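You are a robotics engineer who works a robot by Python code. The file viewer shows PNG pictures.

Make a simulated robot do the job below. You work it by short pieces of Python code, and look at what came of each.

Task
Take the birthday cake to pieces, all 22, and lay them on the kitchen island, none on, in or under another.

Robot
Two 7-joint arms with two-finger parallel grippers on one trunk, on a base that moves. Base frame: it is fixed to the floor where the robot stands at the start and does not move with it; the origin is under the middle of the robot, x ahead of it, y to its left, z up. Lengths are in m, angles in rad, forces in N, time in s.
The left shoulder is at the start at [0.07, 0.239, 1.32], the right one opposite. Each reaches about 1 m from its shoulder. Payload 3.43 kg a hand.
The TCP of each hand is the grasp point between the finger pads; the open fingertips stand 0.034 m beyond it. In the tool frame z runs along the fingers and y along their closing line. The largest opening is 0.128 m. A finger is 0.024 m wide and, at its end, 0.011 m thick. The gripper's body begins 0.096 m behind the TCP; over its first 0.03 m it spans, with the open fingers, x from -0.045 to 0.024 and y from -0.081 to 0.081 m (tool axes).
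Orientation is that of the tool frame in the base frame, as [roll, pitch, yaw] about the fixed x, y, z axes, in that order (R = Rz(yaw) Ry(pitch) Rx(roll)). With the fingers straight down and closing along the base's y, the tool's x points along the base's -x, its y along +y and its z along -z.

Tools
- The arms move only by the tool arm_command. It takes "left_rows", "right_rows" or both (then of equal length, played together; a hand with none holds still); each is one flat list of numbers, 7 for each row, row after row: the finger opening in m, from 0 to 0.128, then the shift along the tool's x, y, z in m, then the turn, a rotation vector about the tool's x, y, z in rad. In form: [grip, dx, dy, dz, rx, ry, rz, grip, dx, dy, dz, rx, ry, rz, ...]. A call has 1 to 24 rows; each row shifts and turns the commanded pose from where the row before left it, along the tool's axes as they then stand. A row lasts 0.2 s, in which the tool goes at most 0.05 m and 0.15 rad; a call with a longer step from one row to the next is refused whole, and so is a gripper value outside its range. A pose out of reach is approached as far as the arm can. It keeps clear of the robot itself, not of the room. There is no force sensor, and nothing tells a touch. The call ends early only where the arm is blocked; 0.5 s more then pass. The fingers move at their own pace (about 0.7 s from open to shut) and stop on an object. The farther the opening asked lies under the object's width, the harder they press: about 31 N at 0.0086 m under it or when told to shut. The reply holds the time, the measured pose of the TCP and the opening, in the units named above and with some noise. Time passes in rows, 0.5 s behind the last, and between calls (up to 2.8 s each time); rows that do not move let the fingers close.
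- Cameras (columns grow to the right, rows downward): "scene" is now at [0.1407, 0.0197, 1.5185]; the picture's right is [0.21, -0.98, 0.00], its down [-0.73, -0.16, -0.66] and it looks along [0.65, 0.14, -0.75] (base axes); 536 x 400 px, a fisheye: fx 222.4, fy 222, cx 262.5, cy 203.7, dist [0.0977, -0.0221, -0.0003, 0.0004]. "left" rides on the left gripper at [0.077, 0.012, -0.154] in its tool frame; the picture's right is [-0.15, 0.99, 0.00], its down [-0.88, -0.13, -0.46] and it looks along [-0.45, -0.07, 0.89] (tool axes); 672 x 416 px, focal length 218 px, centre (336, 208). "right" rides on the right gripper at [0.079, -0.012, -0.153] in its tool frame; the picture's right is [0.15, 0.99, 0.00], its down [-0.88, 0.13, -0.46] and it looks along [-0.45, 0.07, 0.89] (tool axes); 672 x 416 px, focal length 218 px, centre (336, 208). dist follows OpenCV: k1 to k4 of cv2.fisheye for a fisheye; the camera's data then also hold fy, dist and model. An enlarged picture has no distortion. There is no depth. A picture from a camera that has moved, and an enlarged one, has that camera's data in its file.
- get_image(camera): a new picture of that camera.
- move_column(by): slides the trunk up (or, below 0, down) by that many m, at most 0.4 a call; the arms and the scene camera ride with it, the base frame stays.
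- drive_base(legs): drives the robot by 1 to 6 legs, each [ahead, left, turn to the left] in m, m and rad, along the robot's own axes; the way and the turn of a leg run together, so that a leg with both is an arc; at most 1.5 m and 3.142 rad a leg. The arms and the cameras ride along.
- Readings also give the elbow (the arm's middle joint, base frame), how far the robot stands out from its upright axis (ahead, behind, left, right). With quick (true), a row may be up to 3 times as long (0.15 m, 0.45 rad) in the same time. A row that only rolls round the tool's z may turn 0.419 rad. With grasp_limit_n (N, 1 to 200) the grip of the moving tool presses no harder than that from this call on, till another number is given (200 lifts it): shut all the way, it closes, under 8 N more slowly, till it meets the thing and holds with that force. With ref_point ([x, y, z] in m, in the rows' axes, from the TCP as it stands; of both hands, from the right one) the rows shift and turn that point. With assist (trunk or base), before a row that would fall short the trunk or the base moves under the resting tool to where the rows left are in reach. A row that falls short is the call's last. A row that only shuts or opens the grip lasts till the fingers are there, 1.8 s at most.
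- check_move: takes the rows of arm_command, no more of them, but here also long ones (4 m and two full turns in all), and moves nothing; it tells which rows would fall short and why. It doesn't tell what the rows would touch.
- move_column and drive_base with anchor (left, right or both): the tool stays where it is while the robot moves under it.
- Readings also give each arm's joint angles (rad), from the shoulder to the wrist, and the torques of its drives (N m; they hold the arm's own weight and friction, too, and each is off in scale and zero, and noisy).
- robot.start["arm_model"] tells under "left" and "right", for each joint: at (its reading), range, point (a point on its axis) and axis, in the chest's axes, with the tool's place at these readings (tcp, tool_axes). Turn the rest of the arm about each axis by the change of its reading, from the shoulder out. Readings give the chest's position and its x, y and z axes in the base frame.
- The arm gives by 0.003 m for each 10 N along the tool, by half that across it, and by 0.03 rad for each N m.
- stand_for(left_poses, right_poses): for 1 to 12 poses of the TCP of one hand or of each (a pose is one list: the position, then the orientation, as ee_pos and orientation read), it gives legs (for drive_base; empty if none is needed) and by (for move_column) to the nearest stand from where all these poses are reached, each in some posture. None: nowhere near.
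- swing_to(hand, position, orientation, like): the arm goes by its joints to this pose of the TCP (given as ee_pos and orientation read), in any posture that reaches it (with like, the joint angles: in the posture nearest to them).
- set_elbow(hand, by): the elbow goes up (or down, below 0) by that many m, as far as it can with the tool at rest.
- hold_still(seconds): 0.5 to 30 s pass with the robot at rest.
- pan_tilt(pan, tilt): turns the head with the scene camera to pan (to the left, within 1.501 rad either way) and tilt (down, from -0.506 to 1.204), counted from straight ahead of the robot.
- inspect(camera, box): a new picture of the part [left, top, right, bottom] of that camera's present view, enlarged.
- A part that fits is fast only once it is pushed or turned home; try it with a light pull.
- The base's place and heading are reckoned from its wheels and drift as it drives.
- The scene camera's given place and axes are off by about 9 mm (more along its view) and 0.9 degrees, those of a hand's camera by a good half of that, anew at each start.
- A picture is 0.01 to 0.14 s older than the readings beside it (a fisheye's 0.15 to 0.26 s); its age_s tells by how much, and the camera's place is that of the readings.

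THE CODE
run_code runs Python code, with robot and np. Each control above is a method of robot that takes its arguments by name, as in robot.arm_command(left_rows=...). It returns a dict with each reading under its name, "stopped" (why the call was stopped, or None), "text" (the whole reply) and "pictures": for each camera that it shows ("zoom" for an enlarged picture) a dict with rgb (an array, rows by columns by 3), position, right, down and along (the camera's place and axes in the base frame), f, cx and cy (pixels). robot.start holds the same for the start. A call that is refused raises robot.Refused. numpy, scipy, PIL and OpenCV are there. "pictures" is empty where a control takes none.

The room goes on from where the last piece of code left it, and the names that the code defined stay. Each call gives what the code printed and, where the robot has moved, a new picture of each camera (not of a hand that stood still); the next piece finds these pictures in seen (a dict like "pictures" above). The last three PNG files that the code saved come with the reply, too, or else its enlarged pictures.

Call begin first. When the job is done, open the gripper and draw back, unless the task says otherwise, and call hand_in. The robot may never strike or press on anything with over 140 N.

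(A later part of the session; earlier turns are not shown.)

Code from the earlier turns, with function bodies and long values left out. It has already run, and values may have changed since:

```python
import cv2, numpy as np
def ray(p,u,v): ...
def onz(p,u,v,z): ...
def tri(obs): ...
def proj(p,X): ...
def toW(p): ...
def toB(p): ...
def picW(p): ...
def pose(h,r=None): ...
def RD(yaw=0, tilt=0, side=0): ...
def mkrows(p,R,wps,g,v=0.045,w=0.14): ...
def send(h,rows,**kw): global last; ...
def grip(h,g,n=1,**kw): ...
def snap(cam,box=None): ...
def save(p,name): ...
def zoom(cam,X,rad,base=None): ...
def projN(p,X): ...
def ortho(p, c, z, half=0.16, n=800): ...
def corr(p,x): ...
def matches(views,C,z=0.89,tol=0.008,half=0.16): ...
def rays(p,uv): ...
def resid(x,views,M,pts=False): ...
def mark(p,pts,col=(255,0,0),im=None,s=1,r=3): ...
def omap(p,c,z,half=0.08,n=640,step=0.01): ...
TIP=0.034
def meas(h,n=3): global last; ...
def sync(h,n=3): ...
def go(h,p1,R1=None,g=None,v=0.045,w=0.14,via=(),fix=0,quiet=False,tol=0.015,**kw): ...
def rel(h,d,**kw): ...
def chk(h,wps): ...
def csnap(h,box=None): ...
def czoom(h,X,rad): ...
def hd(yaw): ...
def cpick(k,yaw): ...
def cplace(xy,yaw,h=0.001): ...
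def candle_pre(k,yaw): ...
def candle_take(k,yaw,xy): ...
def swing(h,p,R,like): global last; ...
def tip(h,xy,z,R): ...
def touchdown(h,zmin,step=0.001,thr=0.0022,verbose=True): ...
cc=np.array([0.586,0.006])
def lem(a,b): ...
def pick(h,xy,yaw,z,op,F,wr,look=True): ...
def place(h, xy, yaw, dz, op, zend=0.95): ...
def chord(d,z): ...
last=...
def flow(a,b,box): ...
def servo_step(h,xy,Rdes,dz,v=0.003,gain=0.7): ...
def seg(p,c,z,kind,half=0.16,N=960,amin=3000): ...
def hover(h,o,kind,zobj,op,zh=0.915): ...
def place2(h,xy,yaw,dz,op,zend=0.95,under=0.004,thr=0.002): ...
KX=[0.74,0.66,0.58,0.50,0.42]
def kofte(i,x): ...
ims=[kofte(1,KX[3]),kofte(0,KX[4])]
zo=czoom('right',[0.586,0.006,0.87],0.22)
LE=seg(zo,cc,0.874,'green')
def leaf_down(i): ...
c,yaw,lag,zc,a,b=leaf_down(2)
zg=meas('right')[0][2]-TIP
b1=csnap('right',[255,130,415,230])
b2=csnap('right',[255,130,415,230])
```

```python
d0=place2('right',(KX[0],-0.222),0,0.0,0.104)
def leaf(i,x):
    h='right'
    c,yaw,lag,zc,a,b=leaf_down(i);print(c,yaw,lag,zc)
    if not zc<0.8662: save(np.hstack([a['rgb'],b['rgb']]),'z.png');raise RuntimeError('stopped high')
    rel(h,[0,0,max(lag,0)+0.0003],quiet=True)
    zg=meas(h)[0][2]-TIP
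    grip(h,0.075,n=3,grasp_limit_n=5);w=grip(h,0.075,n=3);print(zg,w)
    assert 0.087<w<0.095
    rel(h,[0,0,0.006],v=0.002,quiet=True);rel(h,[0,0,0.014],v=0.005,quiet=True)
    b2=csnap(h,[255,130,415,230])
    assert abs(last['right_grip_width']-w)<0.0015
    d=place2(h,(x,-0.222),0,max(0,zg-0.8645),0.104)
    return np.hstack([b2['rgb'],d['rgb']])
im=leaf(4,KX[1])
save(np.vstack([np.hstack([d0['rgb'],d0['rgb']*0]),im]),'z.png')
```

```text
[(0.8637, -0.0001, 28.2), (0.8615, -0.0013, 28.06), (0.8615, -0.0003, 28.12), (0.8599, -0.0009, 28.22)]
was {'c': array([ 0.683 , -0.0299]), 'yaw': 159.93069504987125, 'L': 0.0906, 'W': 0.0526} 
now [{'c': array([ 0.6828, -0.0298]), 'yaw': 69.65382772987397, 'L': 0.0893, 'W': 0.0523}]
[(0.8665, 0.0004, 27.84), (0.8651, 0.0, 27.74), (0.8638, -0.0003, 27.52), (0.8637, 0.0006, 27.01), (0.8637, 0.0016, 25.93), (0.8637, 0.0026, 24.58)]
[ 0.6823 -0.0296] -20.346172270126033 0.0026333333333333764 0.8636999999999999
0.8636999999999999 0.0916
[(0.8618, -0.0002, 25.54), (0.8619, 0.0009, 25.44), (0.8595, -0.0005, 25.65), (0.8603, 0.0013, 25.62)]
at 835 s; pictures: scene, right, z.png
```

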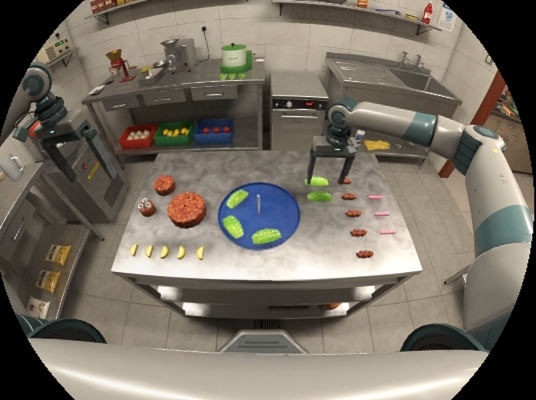

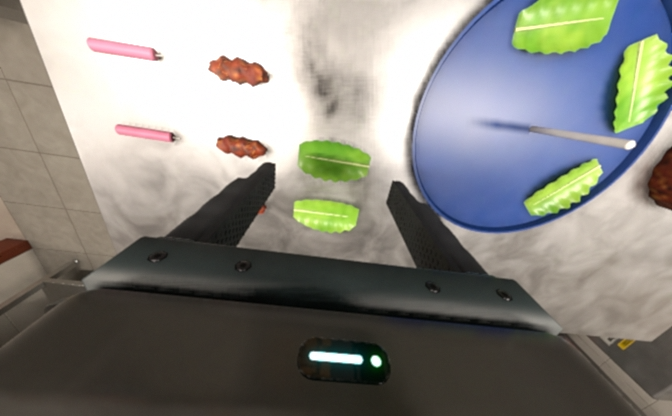

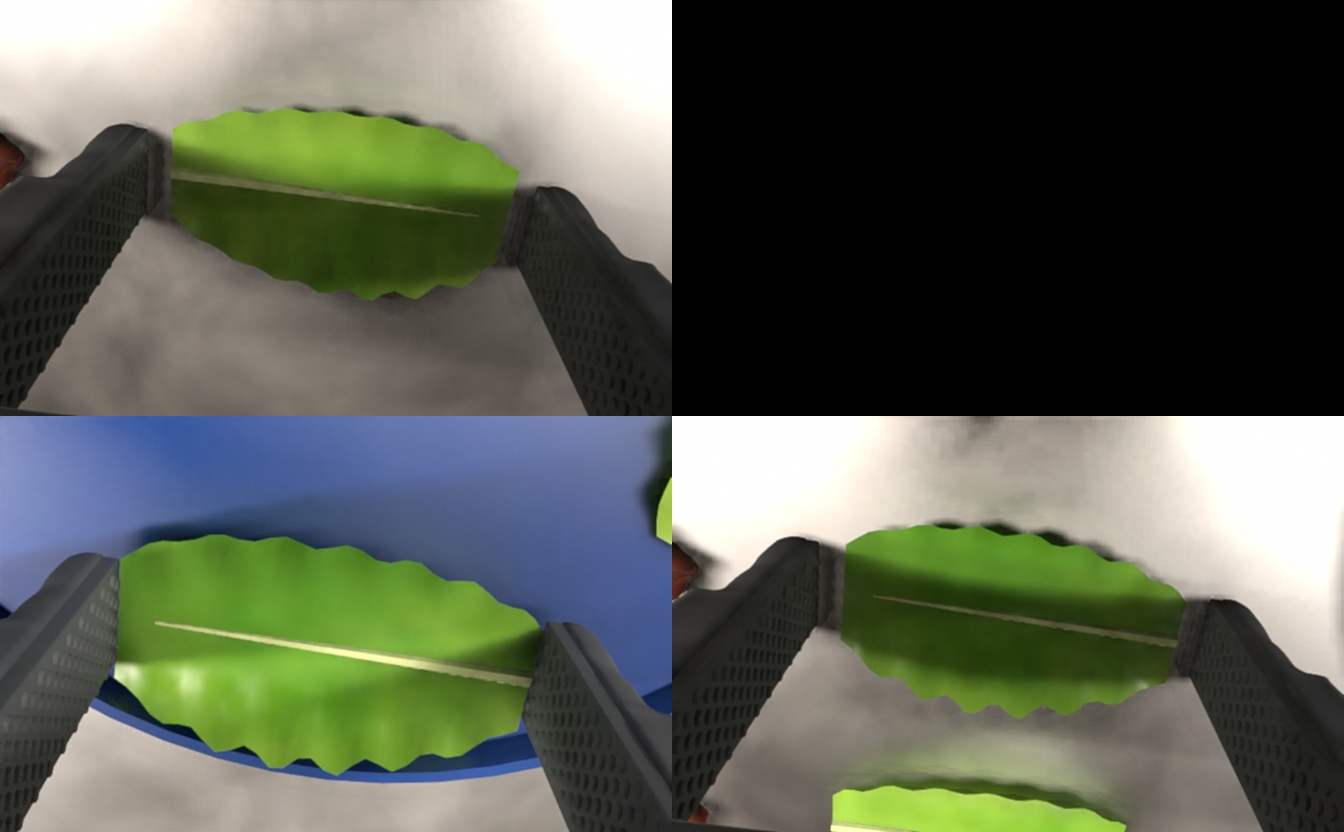

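```python
ims=[]
for i,x in((3,KX[2]),(1,KX[3]),(0,KX[4])):
    ims.append(leaf(i,x));save(np.vstack(ims),'z.png')
```

```text
was {'c': array([0.6501, 0.0866]), 'yaw': 51.24538366578332, 'L': 0.0907, 'W': 0.0527} 
now [{'c': array([0.6505, 0.0877]), 'yaw': -38.22859616031124, 'L': 0.0896, 'W': 0.0529}]
[(0.8661, -0.0016, 27.07), (0.8657, -0.001, 27.49), (0.8653, -0.0004, 26.77), (0.8648, 0.0001, 25.83), (0.8648, 0.0011, 25.32), (0.8648, 0.0021, 24.2)]
[0.6502 0.0873] 51.77140383968876 0.0021333333333335425 0.8647999999999999
0.8647999999999999 0.0913
[(0.8614, -0.0019, 22.84), (0.862, -0.0003, 22.9), (0.8604, -0.0009, 23.48), (0.8603, -0.0, 22.5), (0.8603, 0.0003, 22.82)]
was {'c': array([0.5296, 0.092 ]), 'yaw': 123.69399695080557, 'L': 0.0906, 'W': 0.0527} 
now [{'c': array([0.5281, 0.0944]), 'yaw': 33.66279147651804, 'L': 0.0895, 'W': 0.0528}]
[(0.8682, 0.0013, 24.85), (0.8663, 0.0004, 24.59), (0.865, 0.0001, 24.56), (0.8649, 0.001, 24.04), (0.8648, 0.0019, 23.95), (0.8647, 0.0028, 23.19)]
[0.5284 0.094 ] 123.66279147651804 0.0028000000000000247 0.8646999999999999
0.8648999999999999 0.0916
[(0.8617, -0.0001, 20.24), (0.8606, -0.0002, 19.23), (0.8605, 0.0007, 18.98), (0.8602, 0.0014, 19.0), (0.8602, 0.0018, 19.06)]
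was {'c': array([ 0.491 , -0.0199]), 'yaw': 15.030589980068754, 'L': 0.0909, 'W': 0.0514} 
now [{'c': array([ 0.4915, -0.02  ]), 'yaw': -75.47758490669861, 'L': 0.0895, 'W': 0.0515}]
[(0.8692, 0.001, 23.09), (0.8678, 0.0006, 22.92), (0.8658, -0.0004, 23.27), (0.8654, 0.0002, 23.37), (0.8654, 0.0012, 22.24), (0.8653, 0.0021, 21.4)]
[ 0.492  -0.0198] 14.52241509330139 0.0020999999999999908 0.8652999999999998
0.8652999999999998 0.0915
[(0.8641, 0.0005, 18.17), (0.8615, -0.0011, 18.05), (0.861, -0.0006, 18.11), (0.8609, 0.0003, 17.8), (0.8593, -0.0005, 18.24)]
at 971 s; pictures: scene, right, z.png
```

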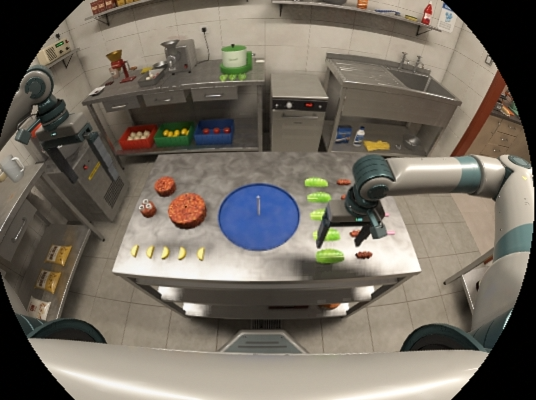

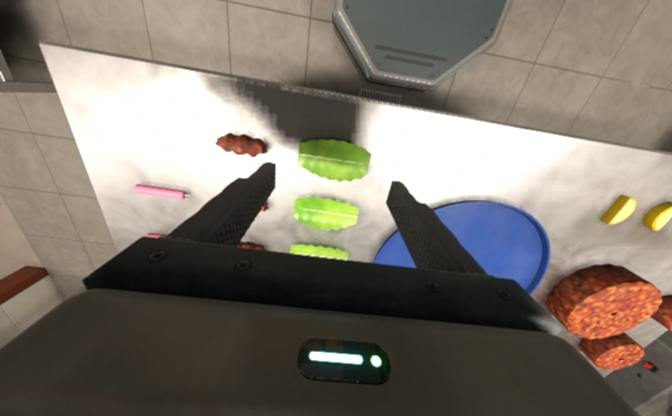

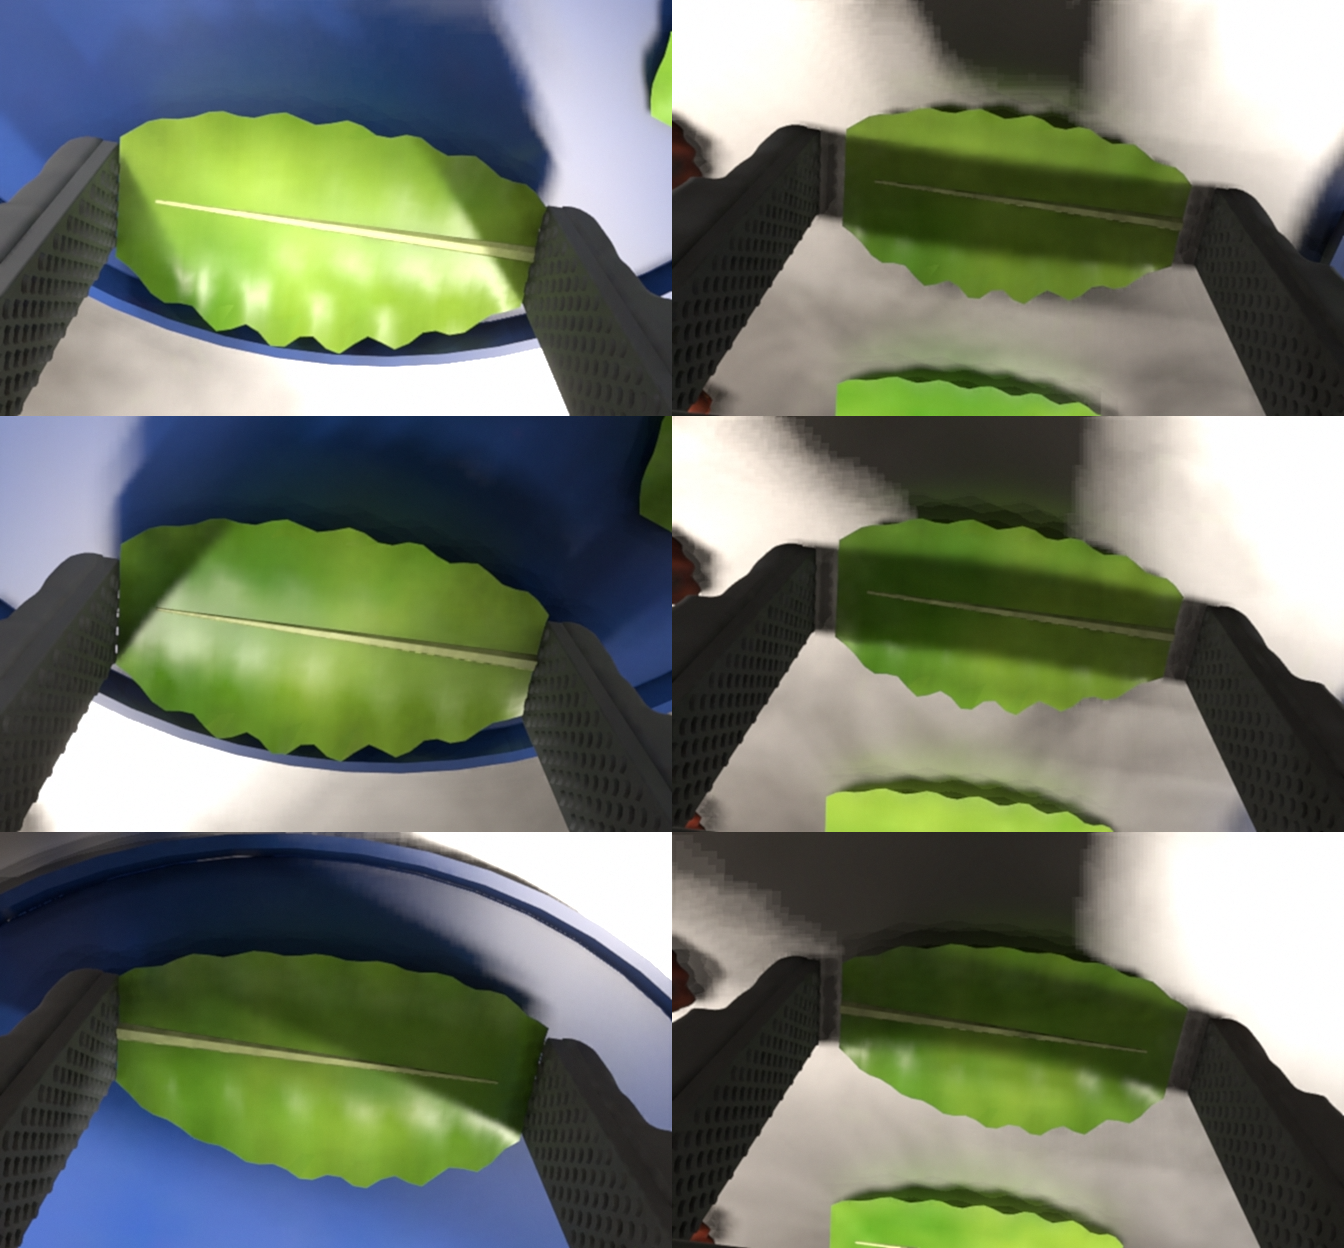

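```python
rel('right',[0,0,0.06],quiet=True)
go('right',[0.54,0.006,1.02],RD(0,10),g=0.128,via=[([0.50,-0.1,1.05],RD(0))],quiet=True)
z=czoom('right',[0.586,0.007,0.875],0.03);save(z,'z.png')
go('right',[0.50,-0.42,1.24],RD(0),via=[([0.52,-0.05,1.15],RD(0))],quiet=True)
go('left',[0.48,0.42,1.24],RD(0),g=0.128,quiet=True)
last=robot.hold_still(seconds=5)
a=snap('scene',[105,145,275,290]);b=snap('scene',[255,145,425,290])
save(np.hstack([a['rgb'],b['rgb']]),'s.png')
print(last['left_grip_width'],last['right_grip_width'])
```

```text
0.128 0.1273
at 984 s; pictures: scene, right, left, z.png, s.png
```

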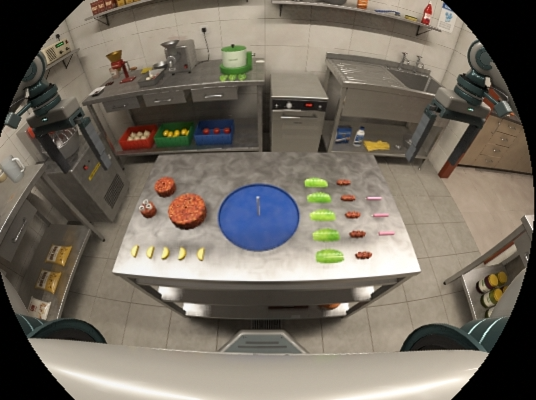

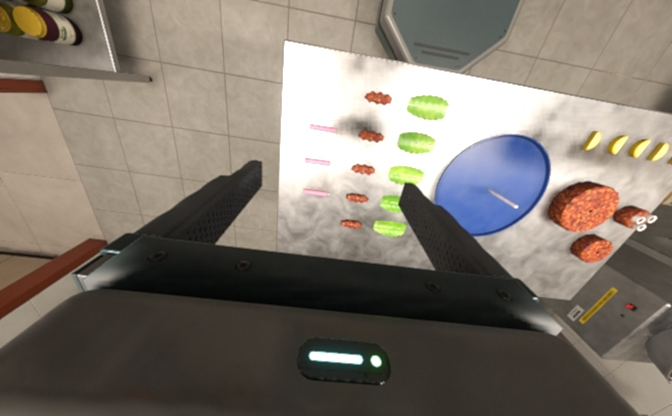

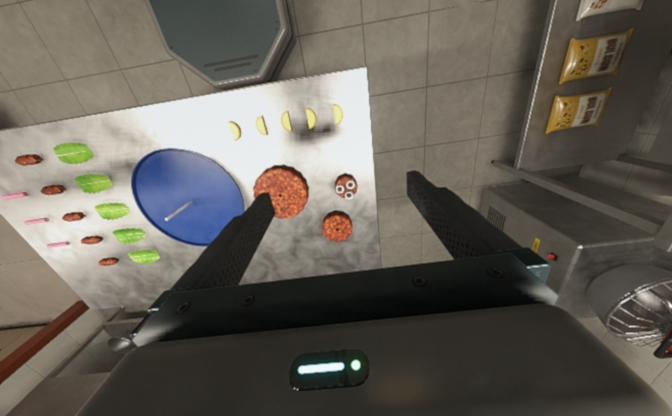

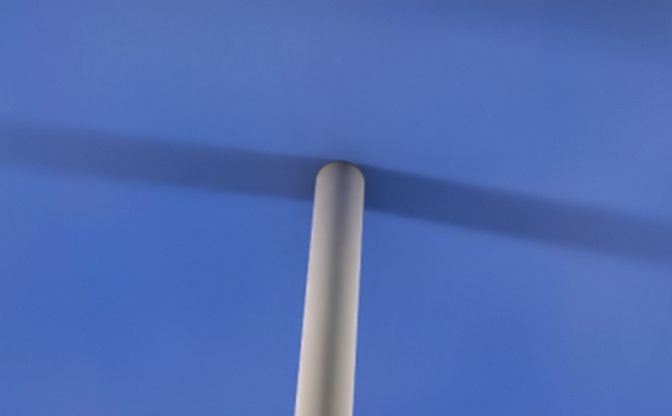

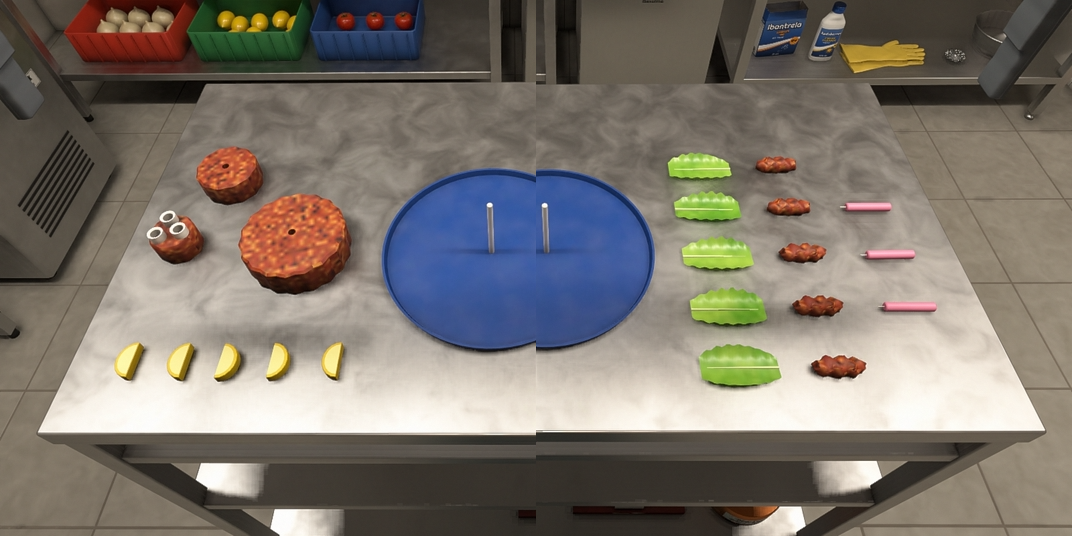

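Request:
hand_in()

```text
Handed in.
```

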